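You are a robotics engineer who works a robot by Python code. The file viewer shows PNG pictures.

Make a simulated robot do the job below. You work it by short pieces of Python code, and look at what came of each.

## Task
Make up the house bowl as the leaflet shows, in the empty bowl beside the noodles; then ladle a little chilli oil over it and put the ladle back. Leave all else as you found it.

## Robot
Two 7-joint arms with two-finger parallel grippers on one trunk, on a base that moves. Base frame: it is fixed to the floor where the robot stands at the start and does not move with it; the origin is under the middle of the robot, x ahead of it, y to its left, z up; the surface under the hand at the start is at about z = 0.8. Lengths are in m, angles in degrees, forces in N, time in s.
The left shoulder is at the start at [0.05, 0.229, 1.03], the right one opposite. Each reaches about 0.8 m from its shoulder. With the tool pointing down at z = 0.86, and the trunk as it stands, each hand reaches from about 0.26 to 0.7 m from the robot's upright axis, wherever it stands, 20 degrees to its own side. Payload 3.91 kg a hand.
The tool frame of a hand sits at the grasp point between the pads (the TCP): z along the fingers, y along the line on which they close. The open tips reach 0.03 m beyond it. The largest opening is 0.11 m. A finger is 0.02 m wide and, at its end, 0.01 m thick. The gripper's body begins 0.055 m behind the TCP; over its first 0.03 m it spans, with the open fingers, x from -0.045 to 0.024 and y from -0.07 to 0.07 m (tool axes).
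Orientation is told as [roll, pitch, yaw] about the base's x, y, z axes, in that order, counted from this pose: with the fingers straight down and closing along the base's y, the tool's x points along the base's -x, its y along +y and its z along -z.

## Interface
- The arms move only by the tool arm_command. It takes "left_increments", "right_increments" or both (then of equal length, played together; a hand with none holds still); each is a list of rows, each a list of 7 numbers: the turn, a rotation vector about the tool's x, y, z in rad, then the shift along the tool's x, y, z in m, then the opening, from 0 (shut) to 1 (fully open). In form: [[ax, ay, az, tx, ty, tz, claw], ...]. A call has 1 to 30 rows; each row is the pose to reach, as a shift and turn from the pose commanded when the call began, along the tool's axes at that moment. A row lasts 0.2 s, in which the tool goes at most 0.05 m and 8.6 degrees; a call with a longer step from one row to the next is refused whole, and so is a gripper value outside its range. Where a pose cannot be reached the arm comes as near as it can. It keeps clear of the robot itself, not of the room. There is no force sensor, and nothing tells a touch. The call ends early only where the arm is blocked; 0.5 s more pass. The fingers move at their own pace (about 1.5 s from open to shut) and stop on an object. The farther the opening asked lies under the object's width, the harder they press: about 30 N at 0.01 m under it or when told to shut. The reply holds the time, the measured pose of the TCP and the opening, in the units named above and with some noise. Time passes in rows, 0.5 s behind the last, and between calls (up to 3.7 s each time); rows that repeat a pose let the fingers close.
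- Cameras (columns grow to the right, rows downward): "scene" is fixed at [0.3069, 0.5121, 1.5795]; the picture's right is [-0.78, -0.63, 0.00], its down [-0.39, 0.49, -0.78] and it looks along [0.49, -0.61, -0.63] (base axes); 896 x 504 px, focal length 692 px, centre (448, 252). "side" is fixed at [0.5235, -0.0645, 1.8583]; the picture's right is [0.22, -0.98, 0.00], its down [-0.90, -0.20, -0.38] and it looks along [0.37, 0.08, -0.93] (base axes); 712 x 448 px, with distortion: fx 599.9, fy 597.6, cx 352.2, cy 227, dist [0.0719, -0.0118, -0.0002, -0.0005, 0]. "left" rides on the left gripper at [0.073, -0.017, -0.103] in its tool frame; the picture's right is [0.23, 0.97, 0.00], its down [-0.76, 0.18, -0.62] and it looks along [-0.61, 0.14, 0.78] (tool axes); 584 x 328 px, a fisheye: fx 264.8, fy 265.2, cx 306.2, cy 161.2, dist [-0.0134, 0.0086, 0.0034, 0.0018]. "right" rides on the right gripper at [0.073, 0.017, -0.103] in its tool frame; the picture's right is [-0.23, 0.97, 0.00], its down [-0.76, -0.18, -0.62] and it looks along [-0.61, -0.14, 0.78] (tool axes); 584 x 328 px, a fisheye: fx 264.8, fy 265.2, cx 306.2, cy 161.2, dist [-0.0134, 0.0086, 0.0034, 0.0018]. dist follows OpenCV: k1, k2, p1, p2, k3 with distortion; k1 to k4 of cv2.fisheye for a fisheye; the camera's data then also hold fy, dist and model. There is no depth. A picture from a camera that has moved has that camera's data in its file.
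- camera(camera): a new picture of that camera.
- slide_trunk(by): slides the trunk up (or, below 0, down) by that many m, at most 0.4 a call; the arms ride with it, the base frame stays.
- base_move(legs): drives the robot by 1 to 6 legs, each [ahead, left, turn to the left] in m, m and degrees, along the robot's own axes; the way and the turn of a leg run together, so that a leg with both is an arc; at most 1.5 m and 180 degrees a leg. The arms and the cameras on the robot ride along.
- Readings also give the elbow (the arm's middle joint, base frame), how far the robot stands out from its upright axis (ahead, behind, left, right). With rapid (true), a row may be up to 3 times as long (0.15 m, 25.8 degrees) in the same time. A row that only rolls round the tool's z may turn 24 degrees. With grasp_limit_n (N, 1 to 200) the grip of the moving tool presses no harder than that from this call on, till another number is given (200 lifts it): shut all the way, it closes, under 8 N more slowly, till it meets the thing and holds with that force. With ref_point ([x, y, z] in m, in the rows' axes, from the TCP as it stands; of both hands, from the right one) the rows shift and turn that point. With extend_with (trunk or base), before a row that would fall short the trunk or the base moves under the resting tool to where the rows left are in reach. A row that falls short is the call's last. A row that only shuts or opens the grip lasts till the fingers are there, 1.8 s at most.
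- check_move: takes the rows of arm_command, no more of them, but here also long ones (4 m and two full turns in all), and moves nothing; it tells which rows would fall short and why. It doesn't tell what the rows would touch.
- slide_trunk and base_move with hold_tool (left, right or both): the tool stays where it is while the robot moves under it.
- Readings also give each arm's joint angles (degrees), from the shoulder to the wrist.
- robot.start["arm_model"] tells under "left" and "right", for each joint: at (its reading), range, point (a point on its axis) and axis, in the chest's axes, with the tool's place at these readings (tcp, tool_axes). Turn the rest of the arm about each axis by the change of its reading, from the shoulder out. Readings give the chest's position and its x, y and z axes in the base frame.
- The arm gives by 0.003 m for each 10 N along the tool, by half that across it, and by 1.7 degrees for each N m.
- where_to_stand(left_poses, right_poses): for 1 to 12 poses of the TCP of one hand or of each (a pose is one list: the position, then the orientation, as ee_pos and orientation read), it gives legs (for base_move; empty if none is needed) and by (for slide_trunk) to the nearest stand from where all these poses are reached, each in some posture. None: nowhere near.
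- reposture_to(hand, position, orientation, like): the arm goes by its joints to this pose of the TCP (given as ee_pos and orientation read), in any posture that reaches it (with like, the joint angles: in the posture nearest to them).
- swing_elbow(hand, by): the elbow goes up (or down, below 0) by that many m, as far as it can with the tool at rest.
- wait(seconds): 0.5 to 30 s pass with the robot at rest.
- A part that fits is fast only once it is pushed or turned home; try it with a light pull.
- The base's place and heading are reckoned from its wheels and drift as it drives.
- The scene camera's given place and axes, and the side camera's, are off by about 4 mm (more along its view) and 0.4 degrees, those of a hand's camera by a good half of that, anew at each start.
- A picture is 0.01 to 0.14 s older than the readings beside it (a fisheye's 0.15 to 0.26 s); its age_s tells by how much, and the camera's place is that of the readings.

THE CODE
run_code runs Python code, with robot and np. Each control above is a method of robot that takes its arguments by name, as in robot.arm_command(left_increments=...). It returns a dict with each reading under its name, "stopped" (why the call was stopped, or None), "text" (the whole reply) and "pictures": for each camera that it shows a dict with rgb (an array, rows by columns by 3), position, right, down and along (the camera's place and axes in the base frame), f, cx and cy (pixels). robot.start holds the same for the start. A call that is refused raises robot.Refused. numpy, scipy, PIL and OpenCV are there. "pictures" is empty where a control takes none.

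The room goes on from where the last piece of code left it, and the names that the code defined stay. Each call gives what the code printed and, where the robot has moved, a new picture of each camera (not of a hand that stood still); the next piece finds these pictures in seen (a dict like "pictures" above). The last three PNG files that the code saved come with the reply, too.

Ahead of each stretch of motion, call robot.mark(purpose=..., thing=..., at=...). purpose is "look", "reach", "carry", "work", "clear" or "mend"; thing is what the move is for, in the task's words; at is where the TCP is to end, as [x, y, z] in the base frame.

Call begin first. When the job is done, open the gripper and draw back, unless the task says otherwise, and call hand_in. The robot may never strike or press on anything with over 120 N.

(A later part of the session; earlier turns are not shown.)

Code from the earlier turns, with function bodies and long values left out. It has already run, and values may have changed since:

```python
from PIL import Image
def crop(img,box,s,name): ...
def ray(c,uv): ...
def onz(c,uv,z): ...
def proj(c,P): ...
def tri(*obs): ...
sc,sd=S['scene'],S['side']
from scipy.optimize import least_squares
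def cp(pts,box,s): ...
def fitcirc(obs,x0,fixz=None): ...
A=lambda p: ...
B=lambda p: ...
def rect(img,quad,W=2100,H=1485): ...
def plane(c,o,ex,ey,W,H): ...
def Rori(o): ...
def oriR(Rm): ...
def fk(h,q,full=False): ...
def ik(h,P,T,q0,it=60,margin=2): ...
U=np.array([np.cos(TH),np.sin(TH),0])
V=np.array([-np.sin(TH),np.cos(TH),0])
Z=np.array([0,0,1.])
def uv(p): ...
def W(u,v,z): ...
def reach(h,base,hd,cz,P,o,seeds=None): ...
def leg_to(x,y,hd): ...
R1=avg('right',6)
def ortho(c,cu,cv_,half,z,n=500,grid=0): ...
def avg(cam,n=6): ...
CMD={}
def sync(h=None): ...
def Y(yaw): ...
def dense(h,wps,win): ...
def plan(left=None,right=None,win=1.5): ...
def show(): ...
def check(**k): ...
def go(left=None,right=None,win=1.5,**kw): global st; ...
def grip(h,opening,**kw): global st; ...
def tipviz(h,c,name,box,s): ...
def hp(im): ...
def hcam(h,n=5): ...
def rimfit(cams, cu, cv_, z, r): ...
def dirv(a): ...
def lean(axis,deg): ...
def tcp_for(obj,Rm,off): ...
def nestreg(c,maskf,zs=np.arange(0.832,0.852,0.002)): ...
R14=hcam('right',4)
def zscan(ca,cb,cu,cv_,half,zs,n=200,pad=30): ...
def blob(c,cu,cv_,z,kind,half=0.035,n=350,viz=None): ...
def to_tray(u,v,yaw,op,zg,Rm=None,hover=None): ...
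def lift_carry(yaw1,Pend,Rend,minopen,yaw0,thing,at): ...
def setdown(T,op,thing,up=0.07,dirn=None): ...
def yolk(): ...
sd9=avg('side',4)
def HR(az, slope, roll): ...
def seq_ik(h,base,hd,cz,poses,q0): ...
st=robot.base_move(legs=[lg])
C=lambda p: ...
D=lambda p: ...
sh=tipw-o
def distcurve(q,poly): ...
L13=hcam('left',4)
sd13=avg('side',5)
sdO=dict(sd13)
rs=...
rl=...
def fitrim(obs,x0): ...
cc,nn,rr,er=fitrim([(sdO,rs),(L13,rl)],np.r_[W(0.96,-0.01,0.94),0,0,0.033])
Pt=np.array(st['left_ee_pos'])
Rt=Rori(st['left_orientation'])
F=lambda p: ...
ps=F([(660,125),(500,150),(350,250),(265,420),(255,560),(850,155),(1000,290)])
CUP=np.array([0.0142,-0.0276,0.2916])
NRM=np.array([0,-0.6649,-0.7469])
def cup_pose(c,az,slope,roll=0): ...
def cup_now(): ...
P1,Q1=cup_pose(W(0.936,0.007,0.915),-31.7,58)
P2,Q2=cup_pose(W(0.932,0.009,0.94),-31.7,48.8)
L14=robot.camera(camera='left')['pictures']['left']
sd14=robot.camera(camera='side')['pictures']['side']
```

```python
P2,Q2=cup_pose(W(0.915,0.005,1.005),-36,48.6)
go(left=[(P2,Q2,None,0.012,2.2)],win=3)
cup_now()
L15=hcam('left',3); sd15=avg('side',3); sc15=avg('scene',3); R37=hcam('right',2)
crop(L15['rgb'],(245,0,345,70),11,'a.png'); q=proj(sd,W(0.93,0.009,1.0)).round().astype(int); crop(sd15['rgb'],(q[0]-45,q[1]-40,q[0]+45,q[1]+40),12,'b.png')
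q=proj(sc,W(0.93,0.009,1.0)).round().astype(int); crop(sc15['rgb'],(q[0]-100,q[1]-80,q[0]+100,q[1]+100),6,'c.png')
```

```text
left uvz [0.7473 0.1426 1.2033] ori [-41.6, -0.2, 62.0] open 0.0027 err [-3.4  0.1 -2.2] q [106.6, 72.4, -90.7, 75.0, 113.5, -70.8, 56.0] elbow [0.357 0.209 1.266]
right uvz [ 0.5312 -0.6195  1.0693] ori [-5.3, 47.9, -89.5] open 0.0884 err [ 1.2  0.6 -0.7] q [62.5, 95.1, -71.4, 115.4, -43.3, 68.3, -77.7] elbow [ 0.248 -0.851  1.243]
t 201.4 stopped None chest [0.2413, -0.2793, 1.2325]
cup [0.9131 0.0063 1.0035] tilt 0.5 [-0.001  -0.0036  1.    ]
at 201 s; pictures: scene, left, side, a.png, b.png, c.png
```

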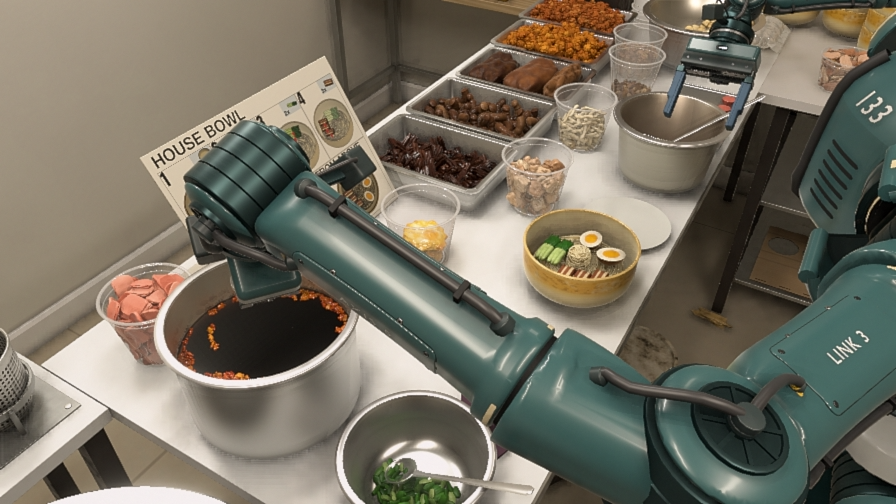

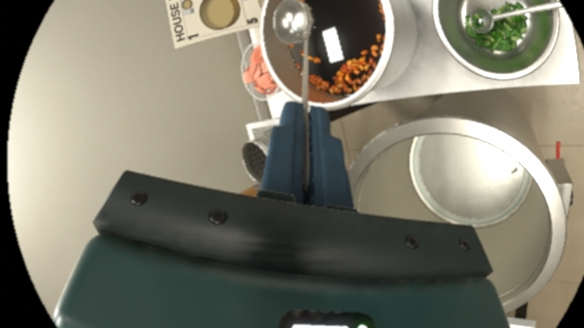

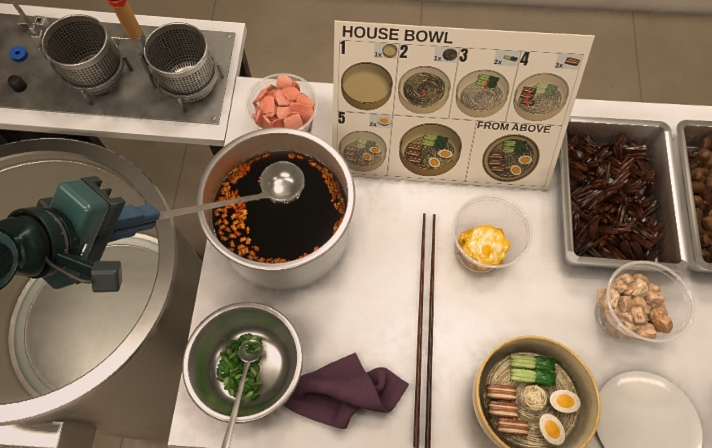

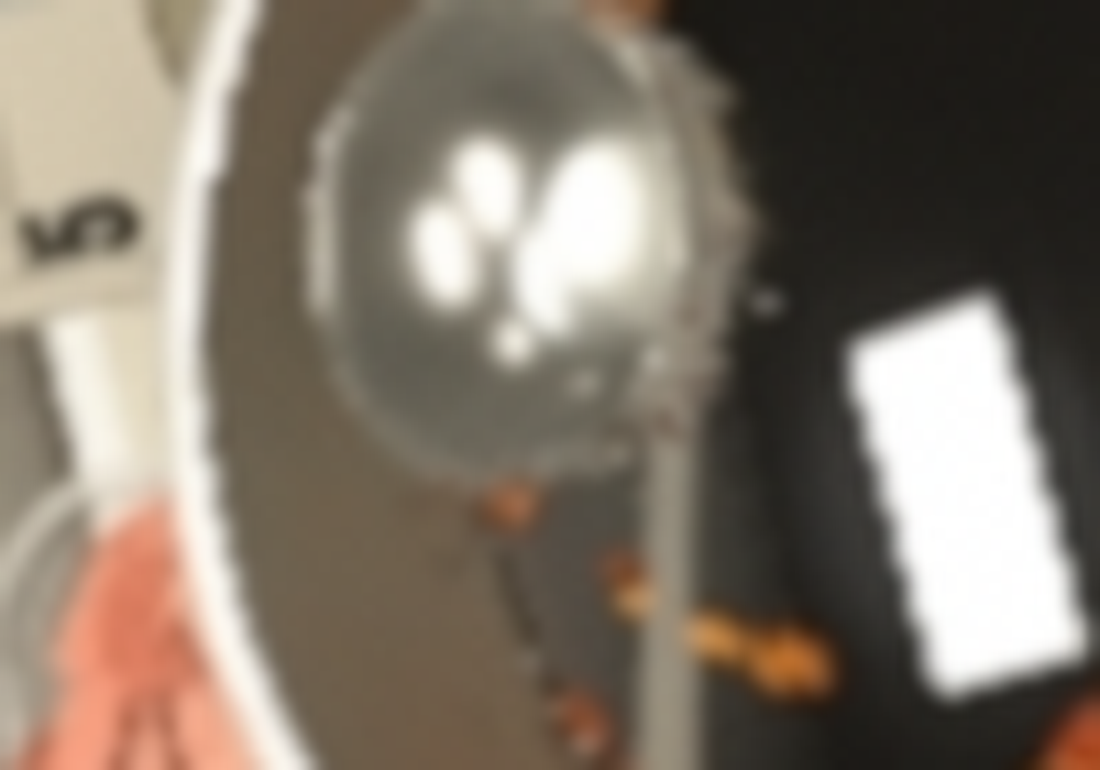

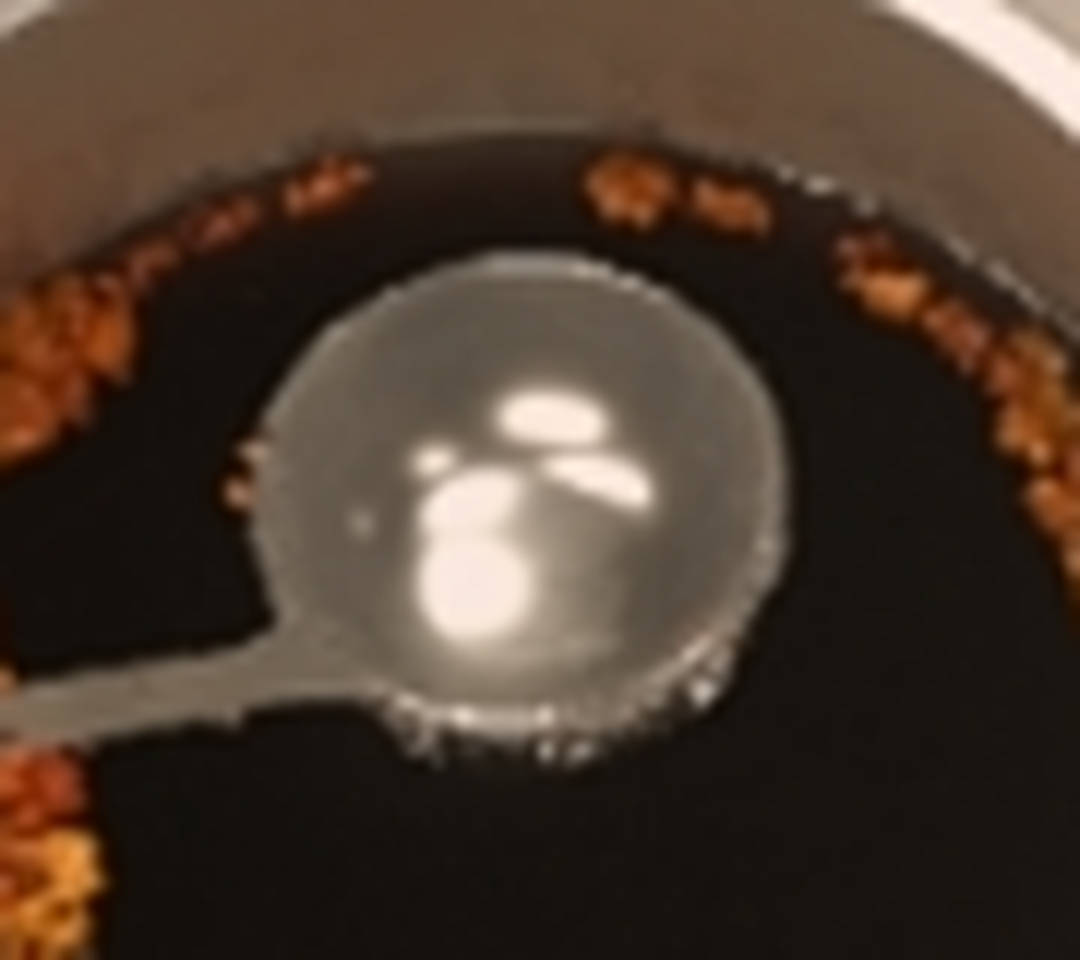

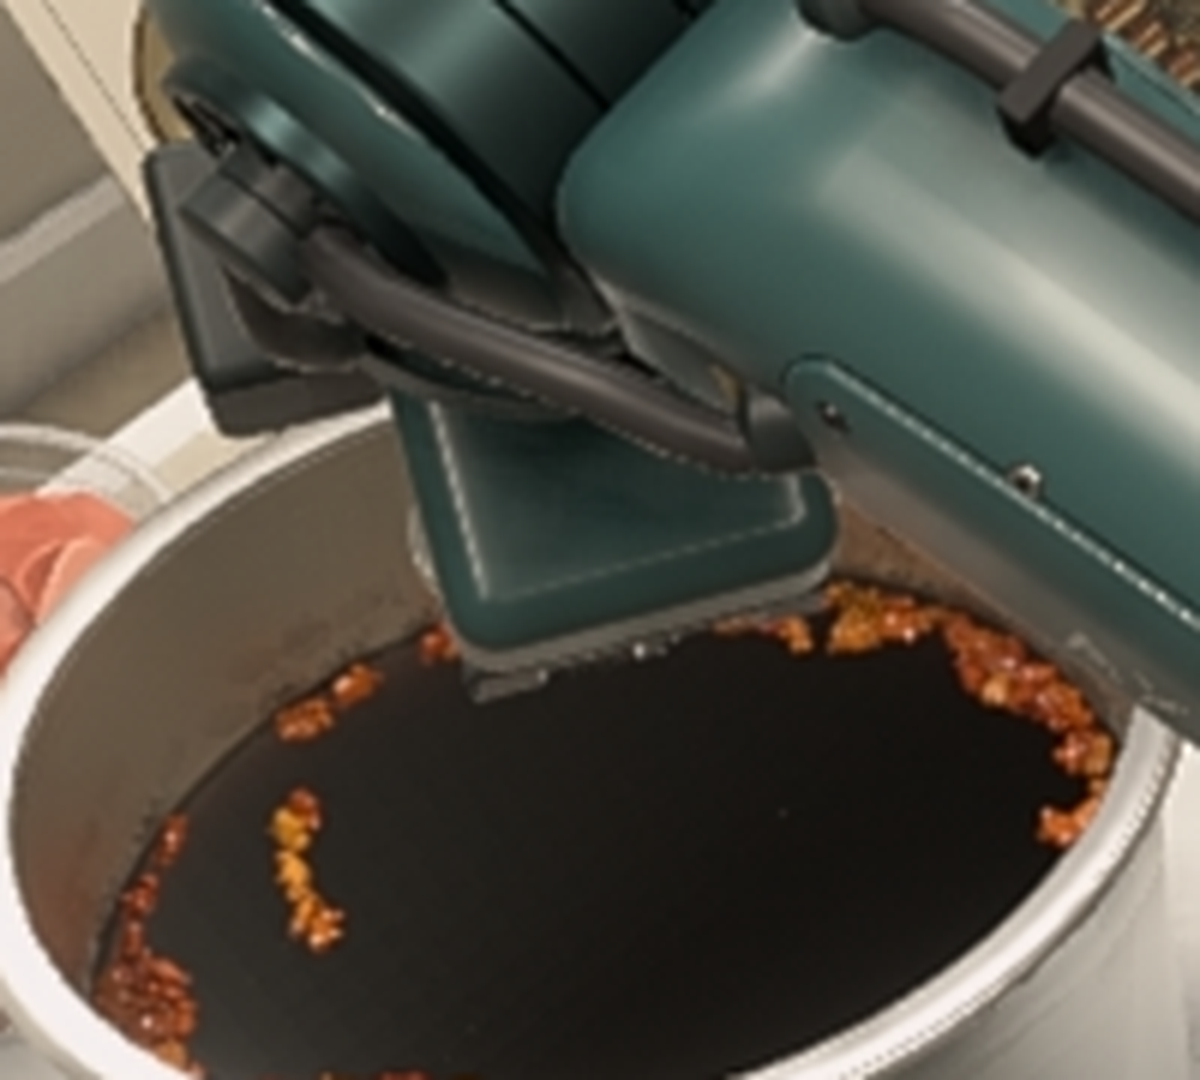

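```python
a=avg('side',8); b=avg('scene',8); l=avg('left',8)
cup_now()
Pt=np.array(st['left_ee_pos']); Rt=Rori(st['left_orientation']); c=Pt+Rt@CUP
for cam,n in ((a,'a'),(b,'b'),(l,'l')):
    try:
        p=proj(cam,c); print(n,p)
    except Exception as e: print(e)
Image.fromarray(a['rgb']).save('a.png'); Image.fromarray(b['rgb']).save('b.png'); Image.fromarray(l['rgb']).resize((1168,656),Image.LANCZOS).save('l.png')
```

```text
cup [0.9131 0.0063 1.0035] tilt 0.5 [-0.001  -0.0036  1.    ]
a [283.7584 189.0136]
b [273.0586 273.4765]
l [290.2548  19.9409]
at 201 s; pictures: a.png, b.png, l.png
```

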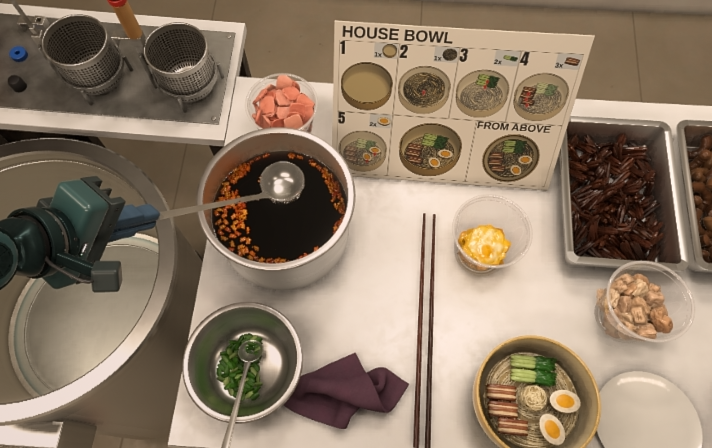

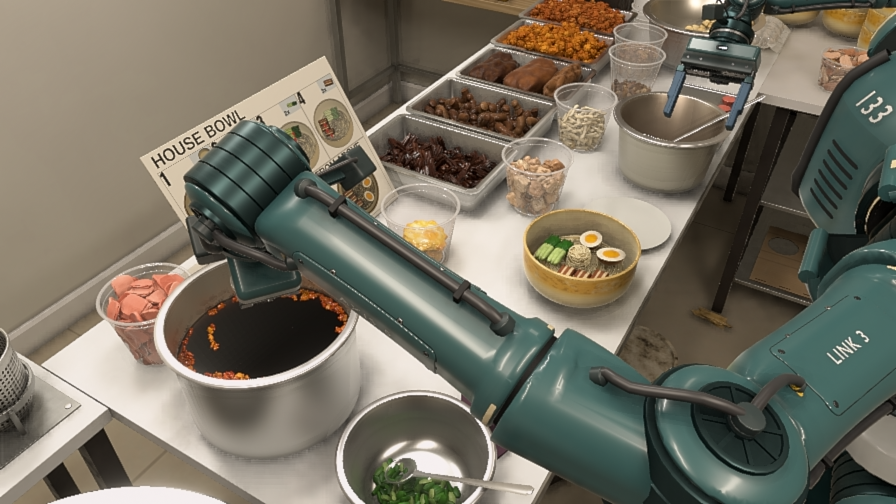

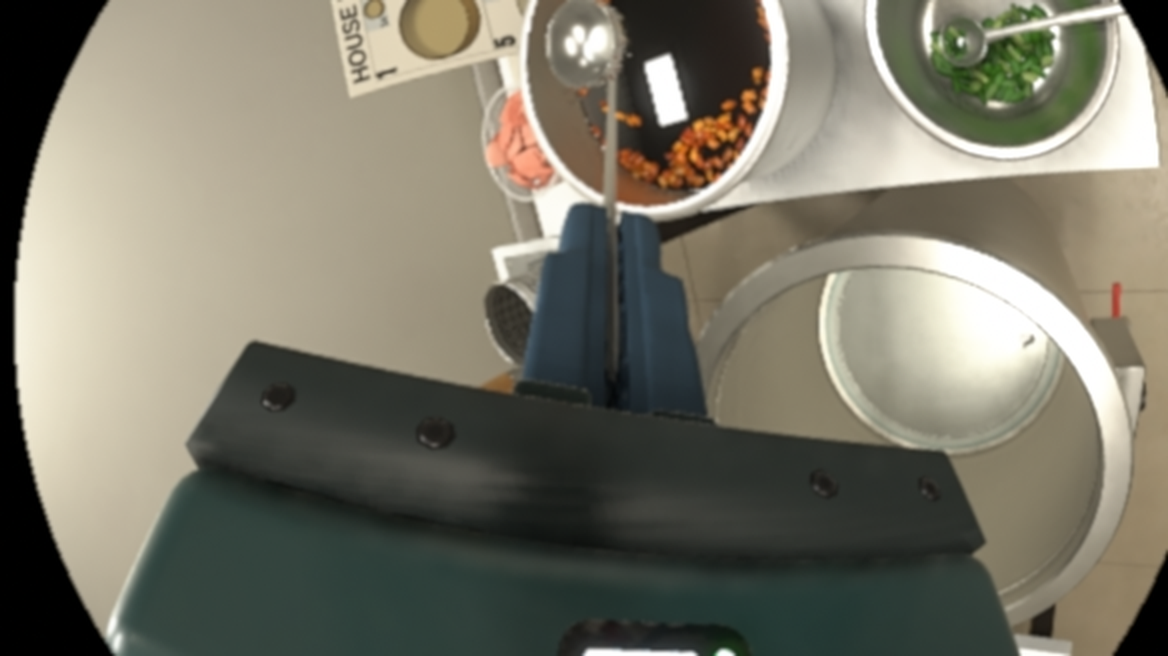

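```python
crop(a['rgb'],(230,140,330,230),9,'a.png'); crop(l['rgb'],(245,0,345,70),10,'l.png')
r=avg('right',6); Image.fromarray(r['rgb']).resize((1168,656),Image.LANCZOS).save('r.png')
print(CUP,NRM)
```

```text
[ 0.0142 -0.0276  0.2916] [ 0.     -0.6649 -0.7469]
at 201 s; pictures: a.png, l.png, r.png
```

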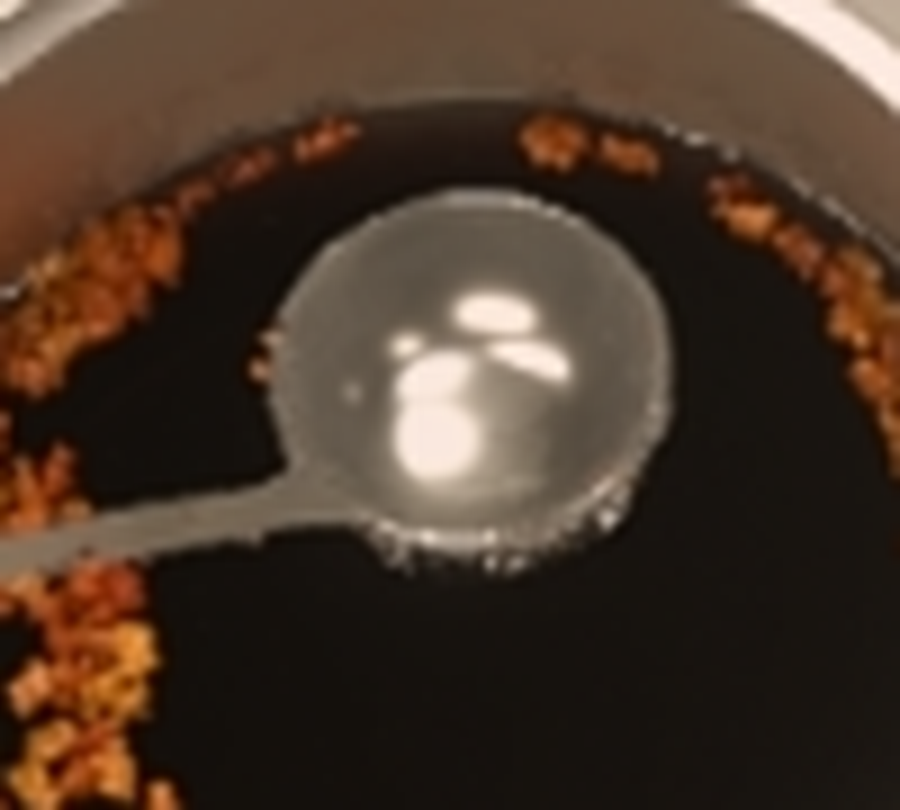

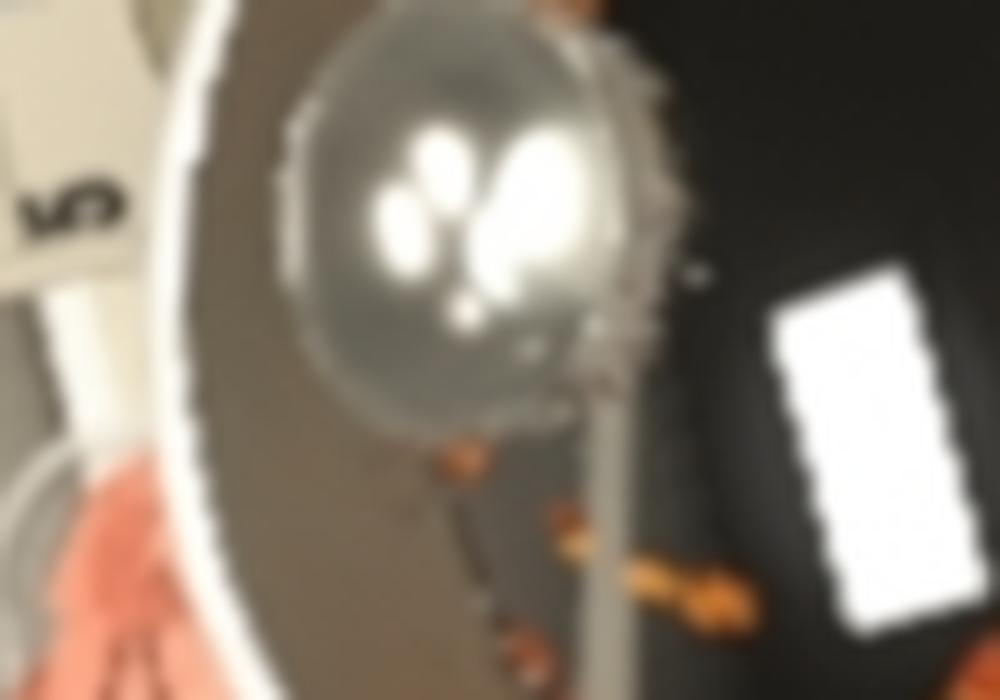

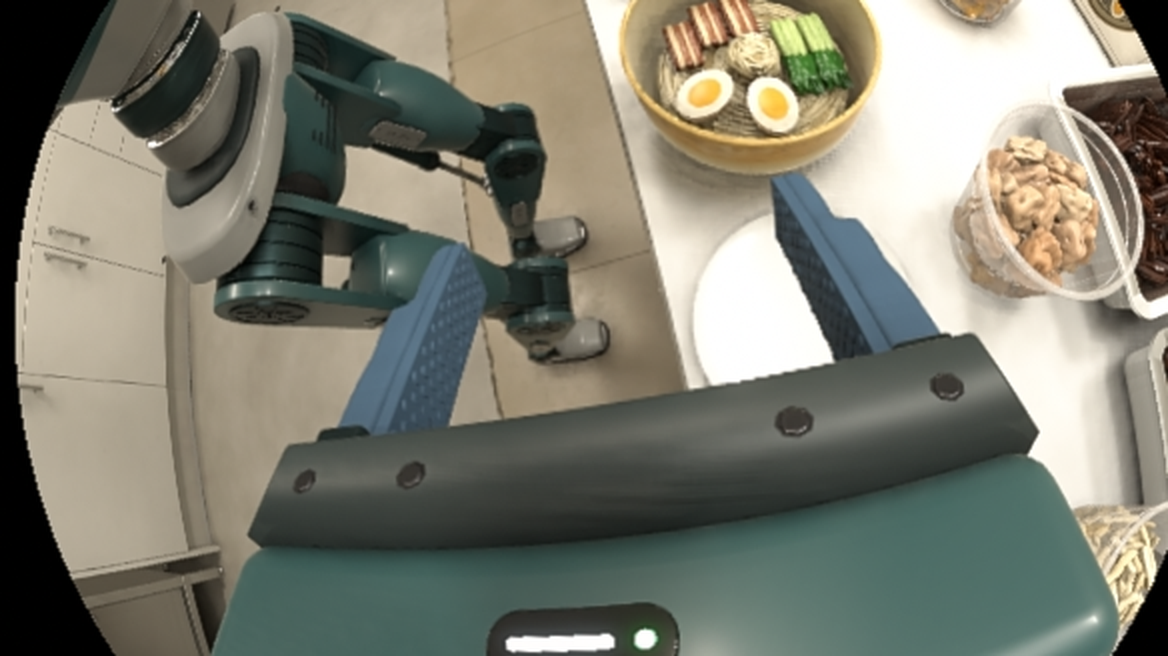

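```python
names=[(k,v['rgb'].shape) for k,v in list(globals().items()) if isinstance(v,dict) and 'rgb' in v]
print(names)
s0=robot.start['pictures']
print(s0.keys())
ims=[]
for c in (s0['side'],sd9,a):
    ims.append(Image.fromarray(c['rgb']).crop((185,110,375,300)).resize((570,570),Image.LANCZOS))
m=Image.new('RGB',(1710,570))
for i,x in enumerate(ims): m.paste(x,(570*i,0))
m.save('a.png')
Image.fromarray(s0['scene']['rgb']).resize((1792,1008),Image.LANCZOS).save('b.png')
```

```text
[('v', (448, 712, 3)), ('sc', (504, 896, 3)), ('sd', (448, 712, 3)), ('L', (328, 584, 3)), ('R', (328, 584, 3)), ('sdA', (448, 712, 3)), ('scA', (504, 896, 3)), ('b', (504, 896, 3)), ('R1', (328, 584, 3)), ('L1', (328, 584, 3)), ('sc1', (504, 896, 3)), ('L2', (328, 584, 3)), ('R2', (328, 584, 3)), ('sc2', (504, 896, 3)), ('L3', (328, 584, 3)), ('R3', (328, 584, 3)), ('r', (328, 584, 3)), ('a', (448, 712, 3)), ('L4', (328, 584, 3)), ('L5', (328, 584, 3)), ('sc3', (504, 896, 3)), ('L6', (328, 584, 3)), ('sc4', (504, 896, 3)), ('L7', (328, 584, 3)), ('sd5', (448, 712, 3)), ('sc5', (504, 896, 3)), ('R4', (328, 584, 3)), ('R5', (328, 584, 3)), ('R6', (328, 584, 3)), ('R7', (328, 584, 3)), ('R8', (328, 584, 3)), ('R9', (328, 584, 3)), ('sc6', (504, 896, 3)), ('R10', (328, 584, 3)), ('sd6', (448, 712, 3)), ('R11', (328, 584, 3)), ('R12', (328, 584, 3)), ('R13', (328, 584, 3)), ('sc7', (504, 896, 3)), ('L8', (328, 584, 3)), ('R14', (328, 584, 3)), ('R15', (328, 584, 3)), ('Ra', (328, 584, 3)), ('Rc', (328, 584, 3)), ('Rd', (328, 584, 3)), ('R16', (328, 584, 3)), ('R17', (328, 584, 3)), ('sc8', (504, 896, 3)), ('sd8', (448, 712, 3)), ('R18', (328, 584, 3)), ('R19', (328, 584, 3)), ('R20', (328, 584, 3)), ('R21', (328, 584, 3)), ('R22', (328, 584, 3)), ('R23', (328, 584, 3)), ('R24', (328, 584, 3)),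 ('R25', (328, 584, 3)), ('R26', (328, 584, 3)), ('R27', (328, 584, 3)), ('R28', (328, 584, 3)), ('R29', (328, 584, 3)), ('R30', (328, 584, 3)), ('R31', (328, 584, 3)), ('R32', (328, 584, 3)), ('R33', (328, 584, 3)), ('R34', (328, 584, 3)), ('R35', (328, 584, 3)), ('sd9', (448, 712, 3)), ('sc9', (504, 896, 3)), ('L9', (328, 584, 3)), ('R36', (328, 584, 3)), ('L10', (328, 584, 3)), ('sd10', (448, 712, 3)), ('sdO', (448, 712, 3)), ('L11', (328, 584, 3)), ('sd11', (448, 712, 3)), ('L12', (328, 584, 3)), ('sd12', (448, 712, 3)), ('sc12', (504, 896, 3)), ('L13', (328, 584, 3)), ('sd13', (448, 712, 3)), ('L14', (328, 584, 3)), ('sd14', (448, 712, 3)), ('L15', (328, 584, 3)), ('sd15', (448, 712, 3)), ('sc15', (504, 896, 3)), ('R37', (328, 584, 3)), ('l', (328, 584, 3)), ('cam', (328, 584, 3))]
dict_keys(['scene', 'right', 'left', 'side'])
at 201 s; pictures: a.png, b.png
```

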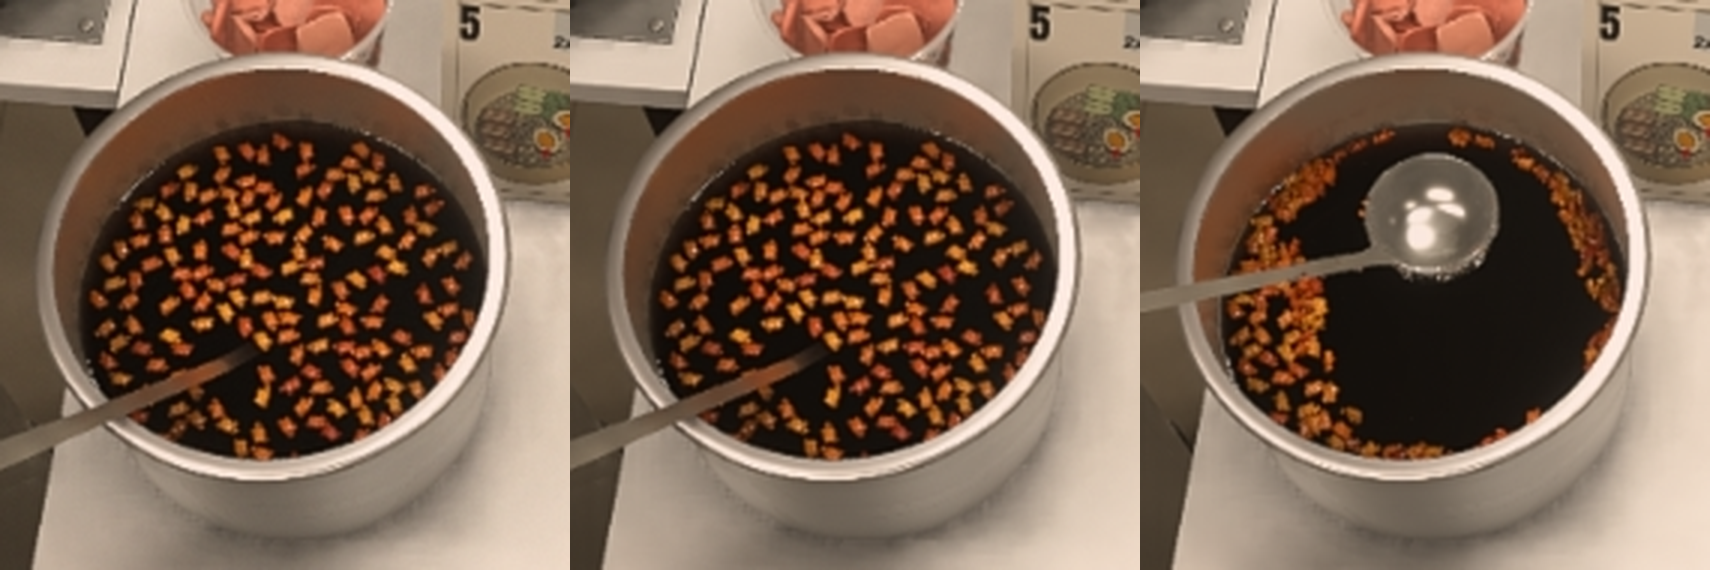

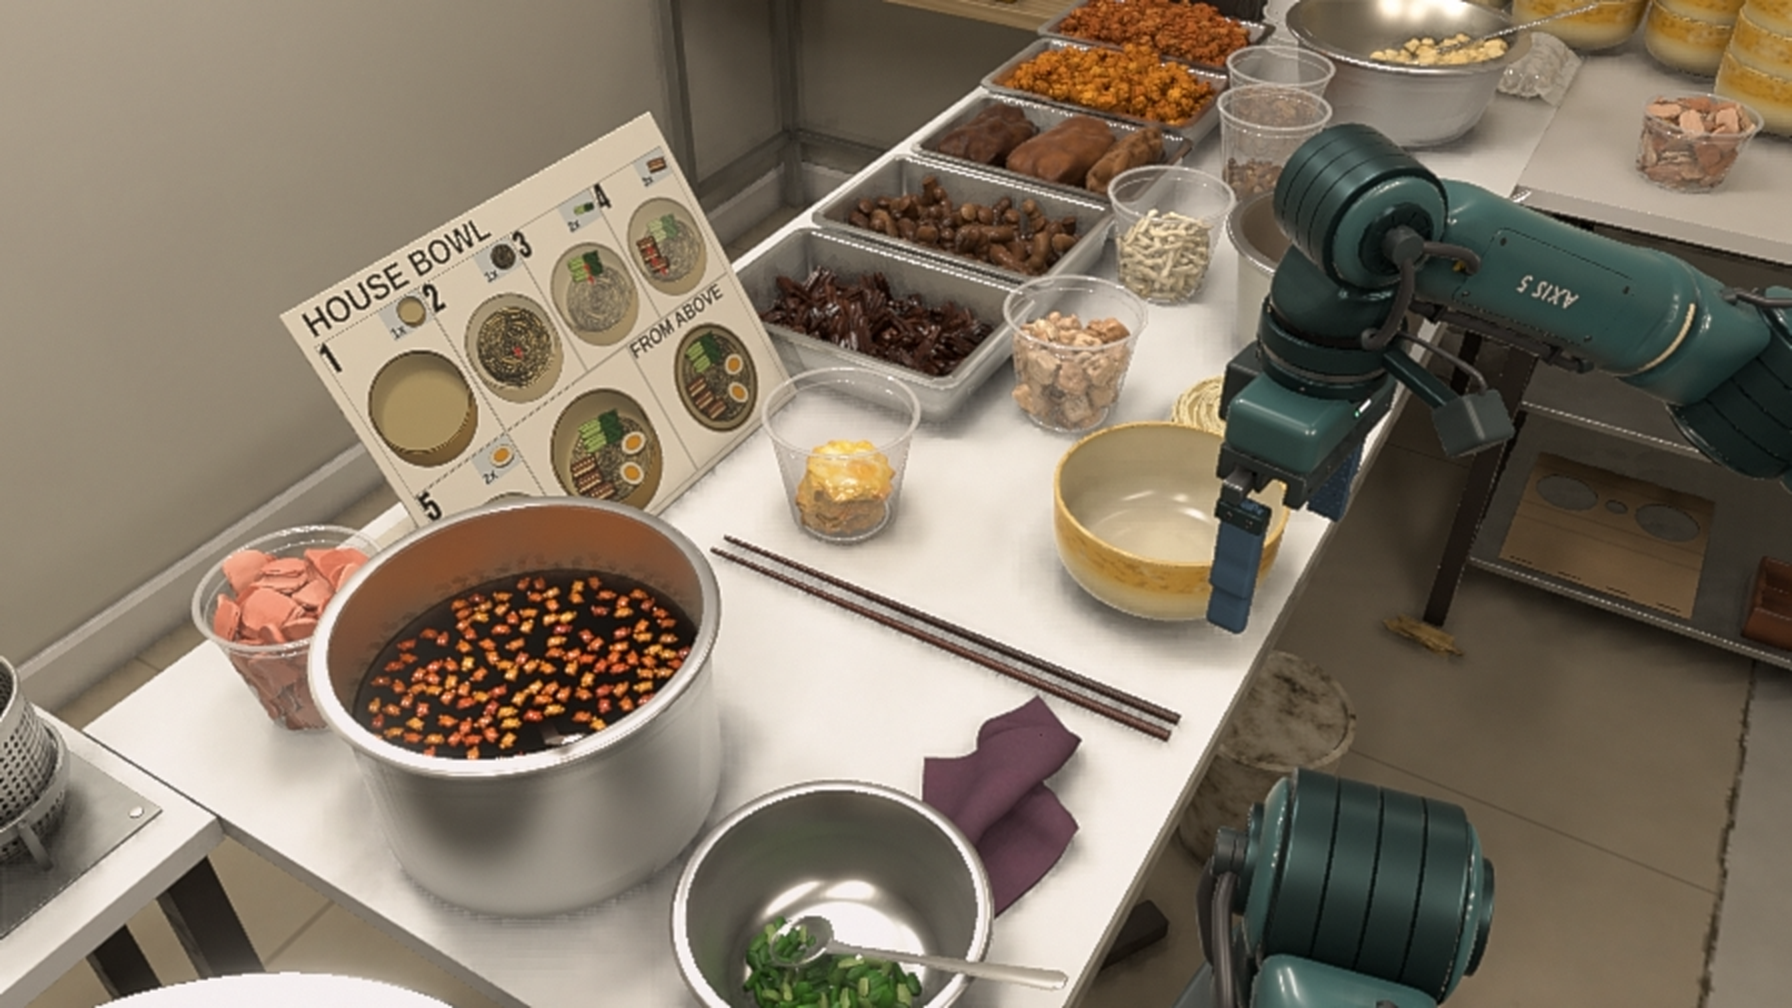

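```python
ims=[Image.fromarray(globals()[k]['rgb']).crop((195,120,365,280)).resize((510,480),Image.LANCZOS) for k in ('sd10','sdO','sd11','sd12','sd13','sd14')]
m=Image.new('RGB',(1530,960))
for i,x in enumerate(ims): m.paste(x,(510*(i%3),480*(i//3)))
m.save('a.png')
ims=[Image.fromarray(globals()[k]['rgb']).crop((210,0,400,130)).resize((570,390),Image.LANCZOS) for k in ('L10','L11','L12','L13','L14','L15')]
m=Image.new('RGB',(1710,780))
for i,x in enumerate(ims): m.paste(x,(570*(i%3),390*(i//3)))
m.save('b.png')
for k in ('L10','L11','L12','L13','L14','L15'): print(k,uv(globals()[k]['position']))
```

```text
L10 [0.634  0.1235 1.1659]
L11 [0.6791 0.0925 1.1035]
L12 [0.6802 0.0934 1.2182]
L13 [0.6802 0.0935 1.218 ]
L14 [0.6726 0.099  1.2298]
L15 [0.6589 0.1163 1.292 ]
at 201 s; pictures: a.png, b.png
```

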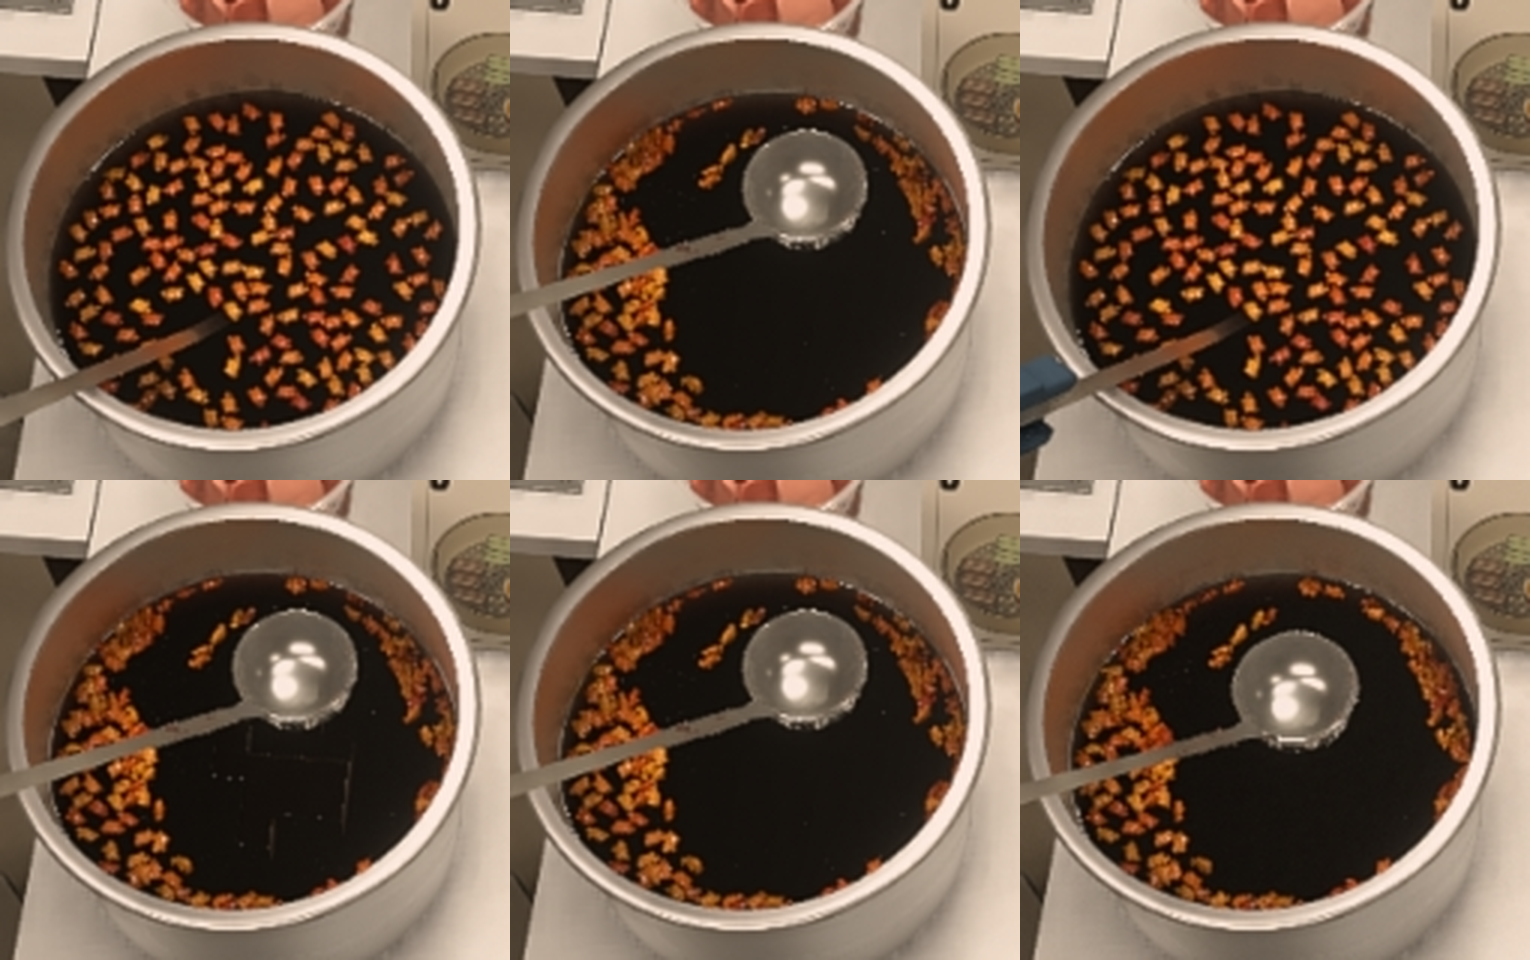

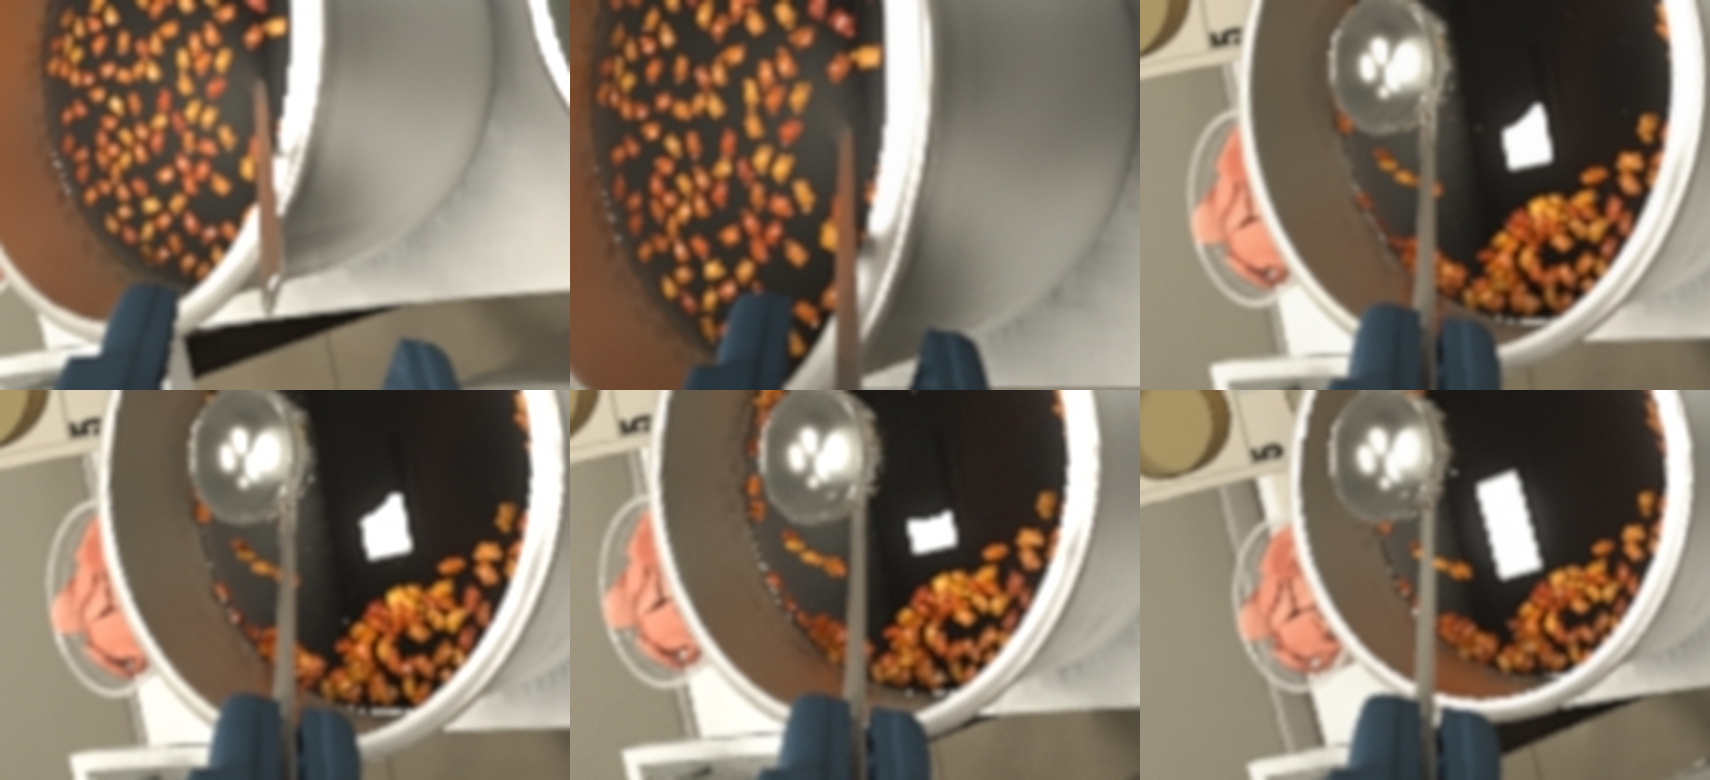

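```python
crop(b['rgb'],(590,60,790,210),6,'a.png')
ks=['R','R1','R2','R3','R4','R5','R6','R9','R12','R14','R17','R20']
m=Image.new('RGB',(584*3,328*4))
for i,k in enumerate(ks): m.paste(Image.fromarray(globals()[k]['rgb']),(584*(i%3),328*(i//3)))
m.save('b.png')
crop(sd9['rgb'],(235,205,295,250),16,'c.png')
```

```text
at 201 s; pictures: a.png, b.png, c.png
```

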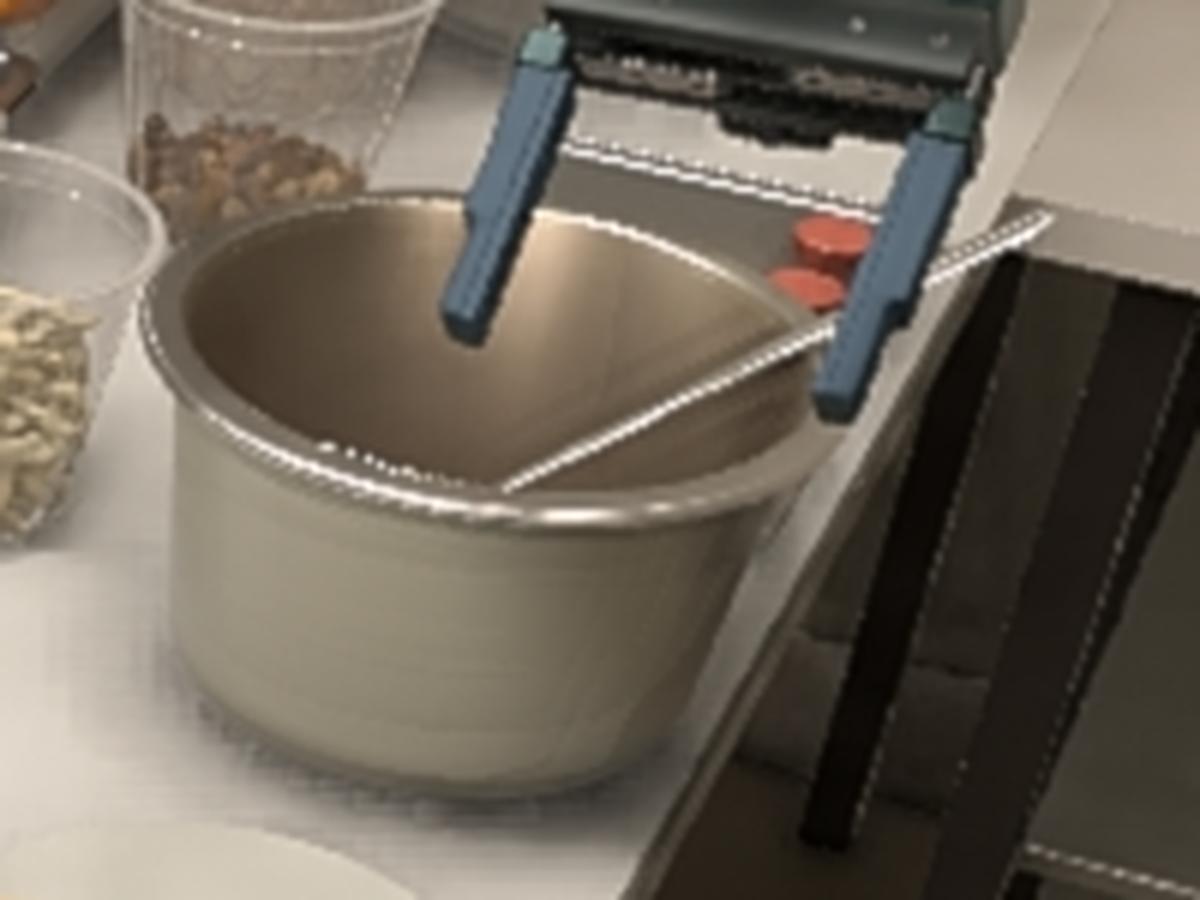

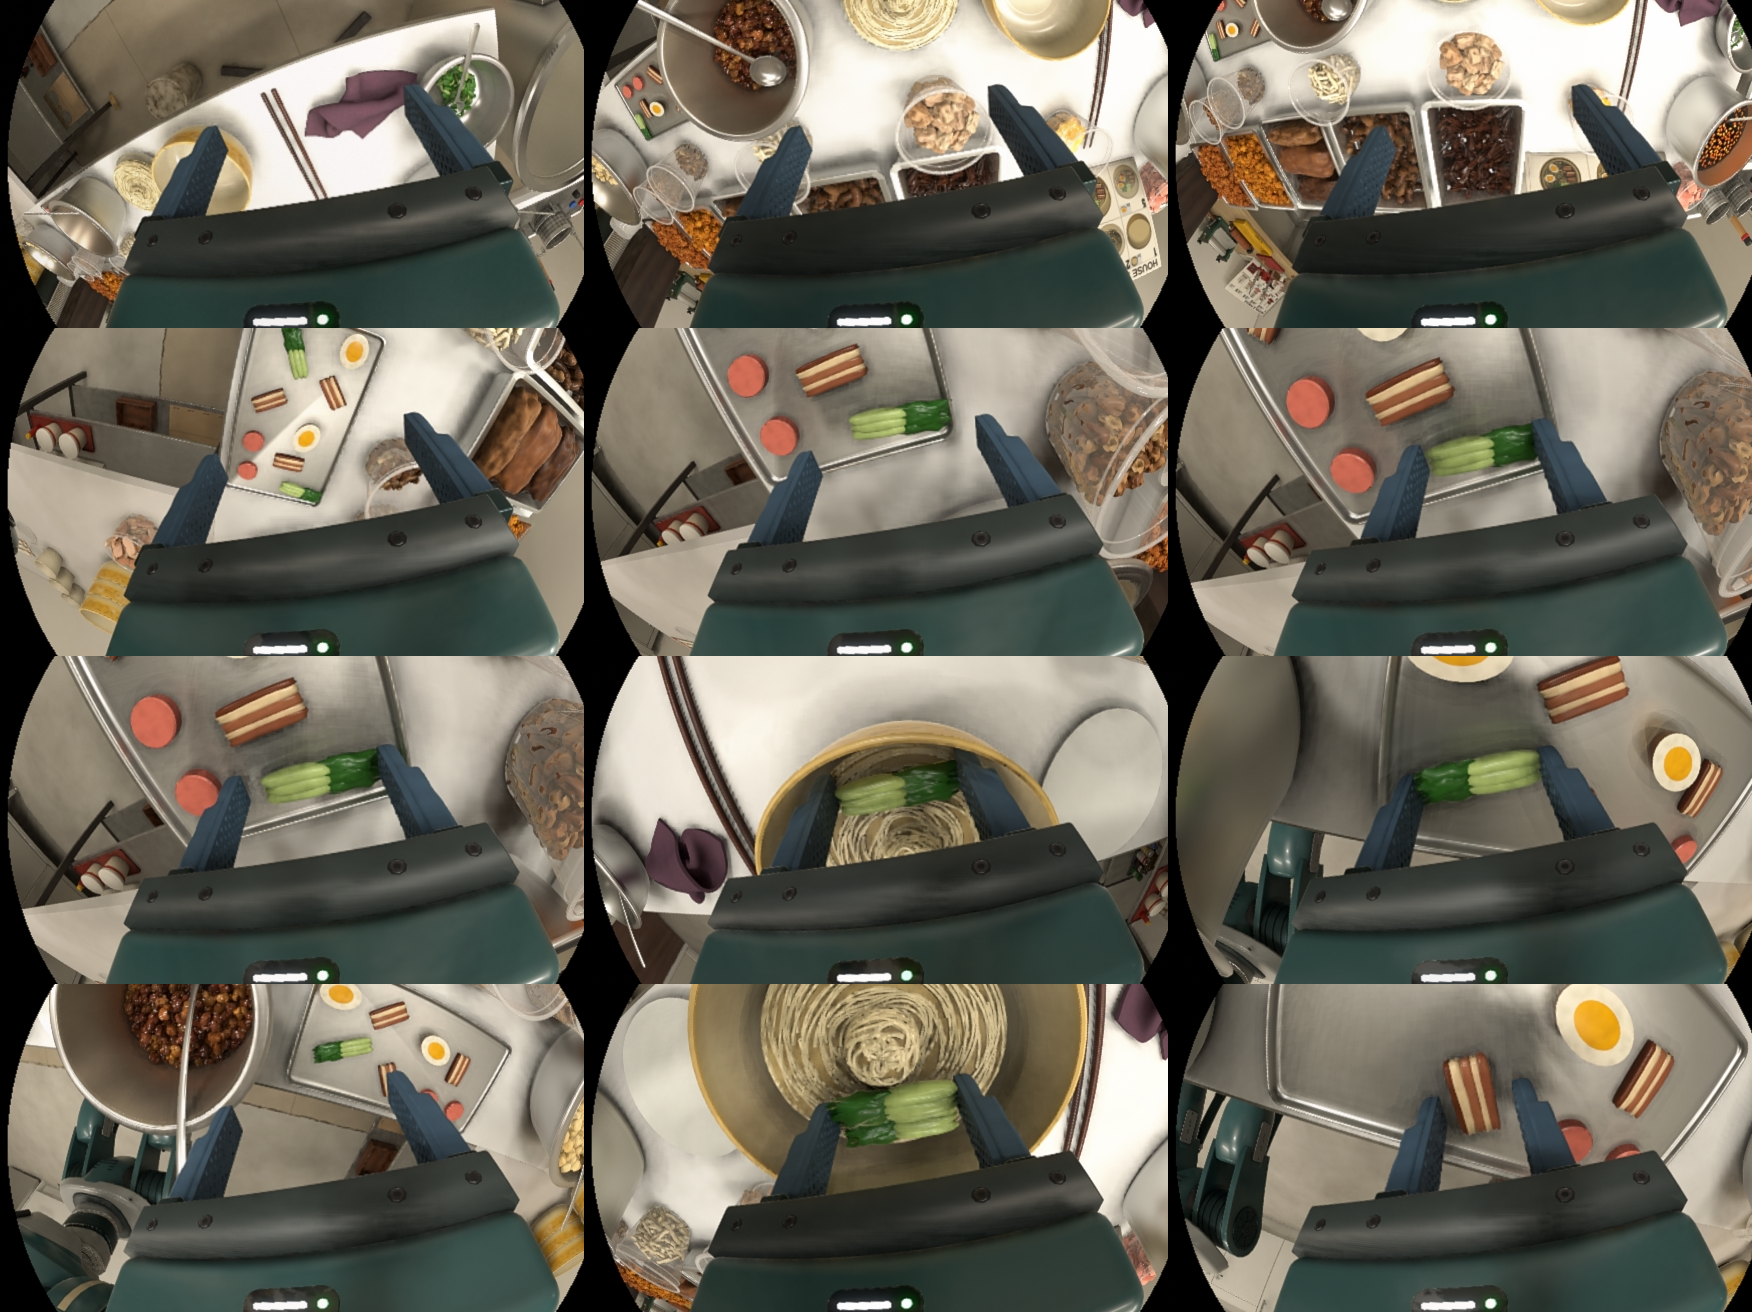

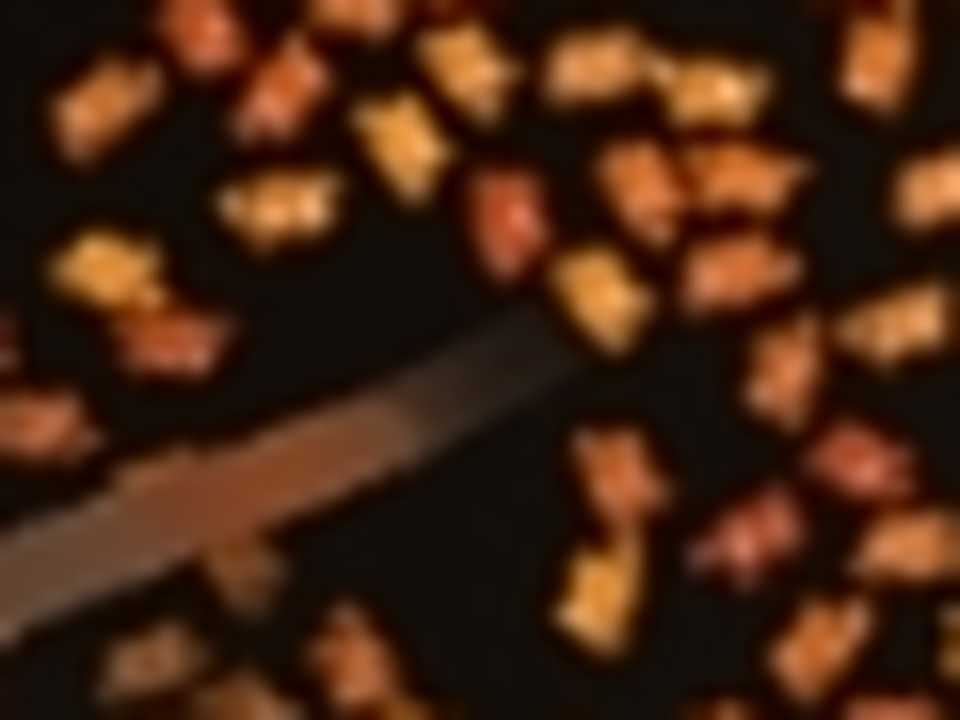

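```python
crop(R1['rgb'],(40,0,240,150),6,'a.png'); crop(R14['rgb'],(40,0,290,170),5,'b.png')
ks=['R15','R16','R18','R19','R21','R22','R24','R26','R28','R30','R32','R34']
m=Image.new('RGB',(584*3,328*4))
for i,k in enumerate(ks): m.paste(Image.fromarray(globals()[k]['rgb']),(584*(i%3),328*(i//3)))
m.save('c.png')
```

```text
at 201 s; pictures: a.png, b.png, c.png
```

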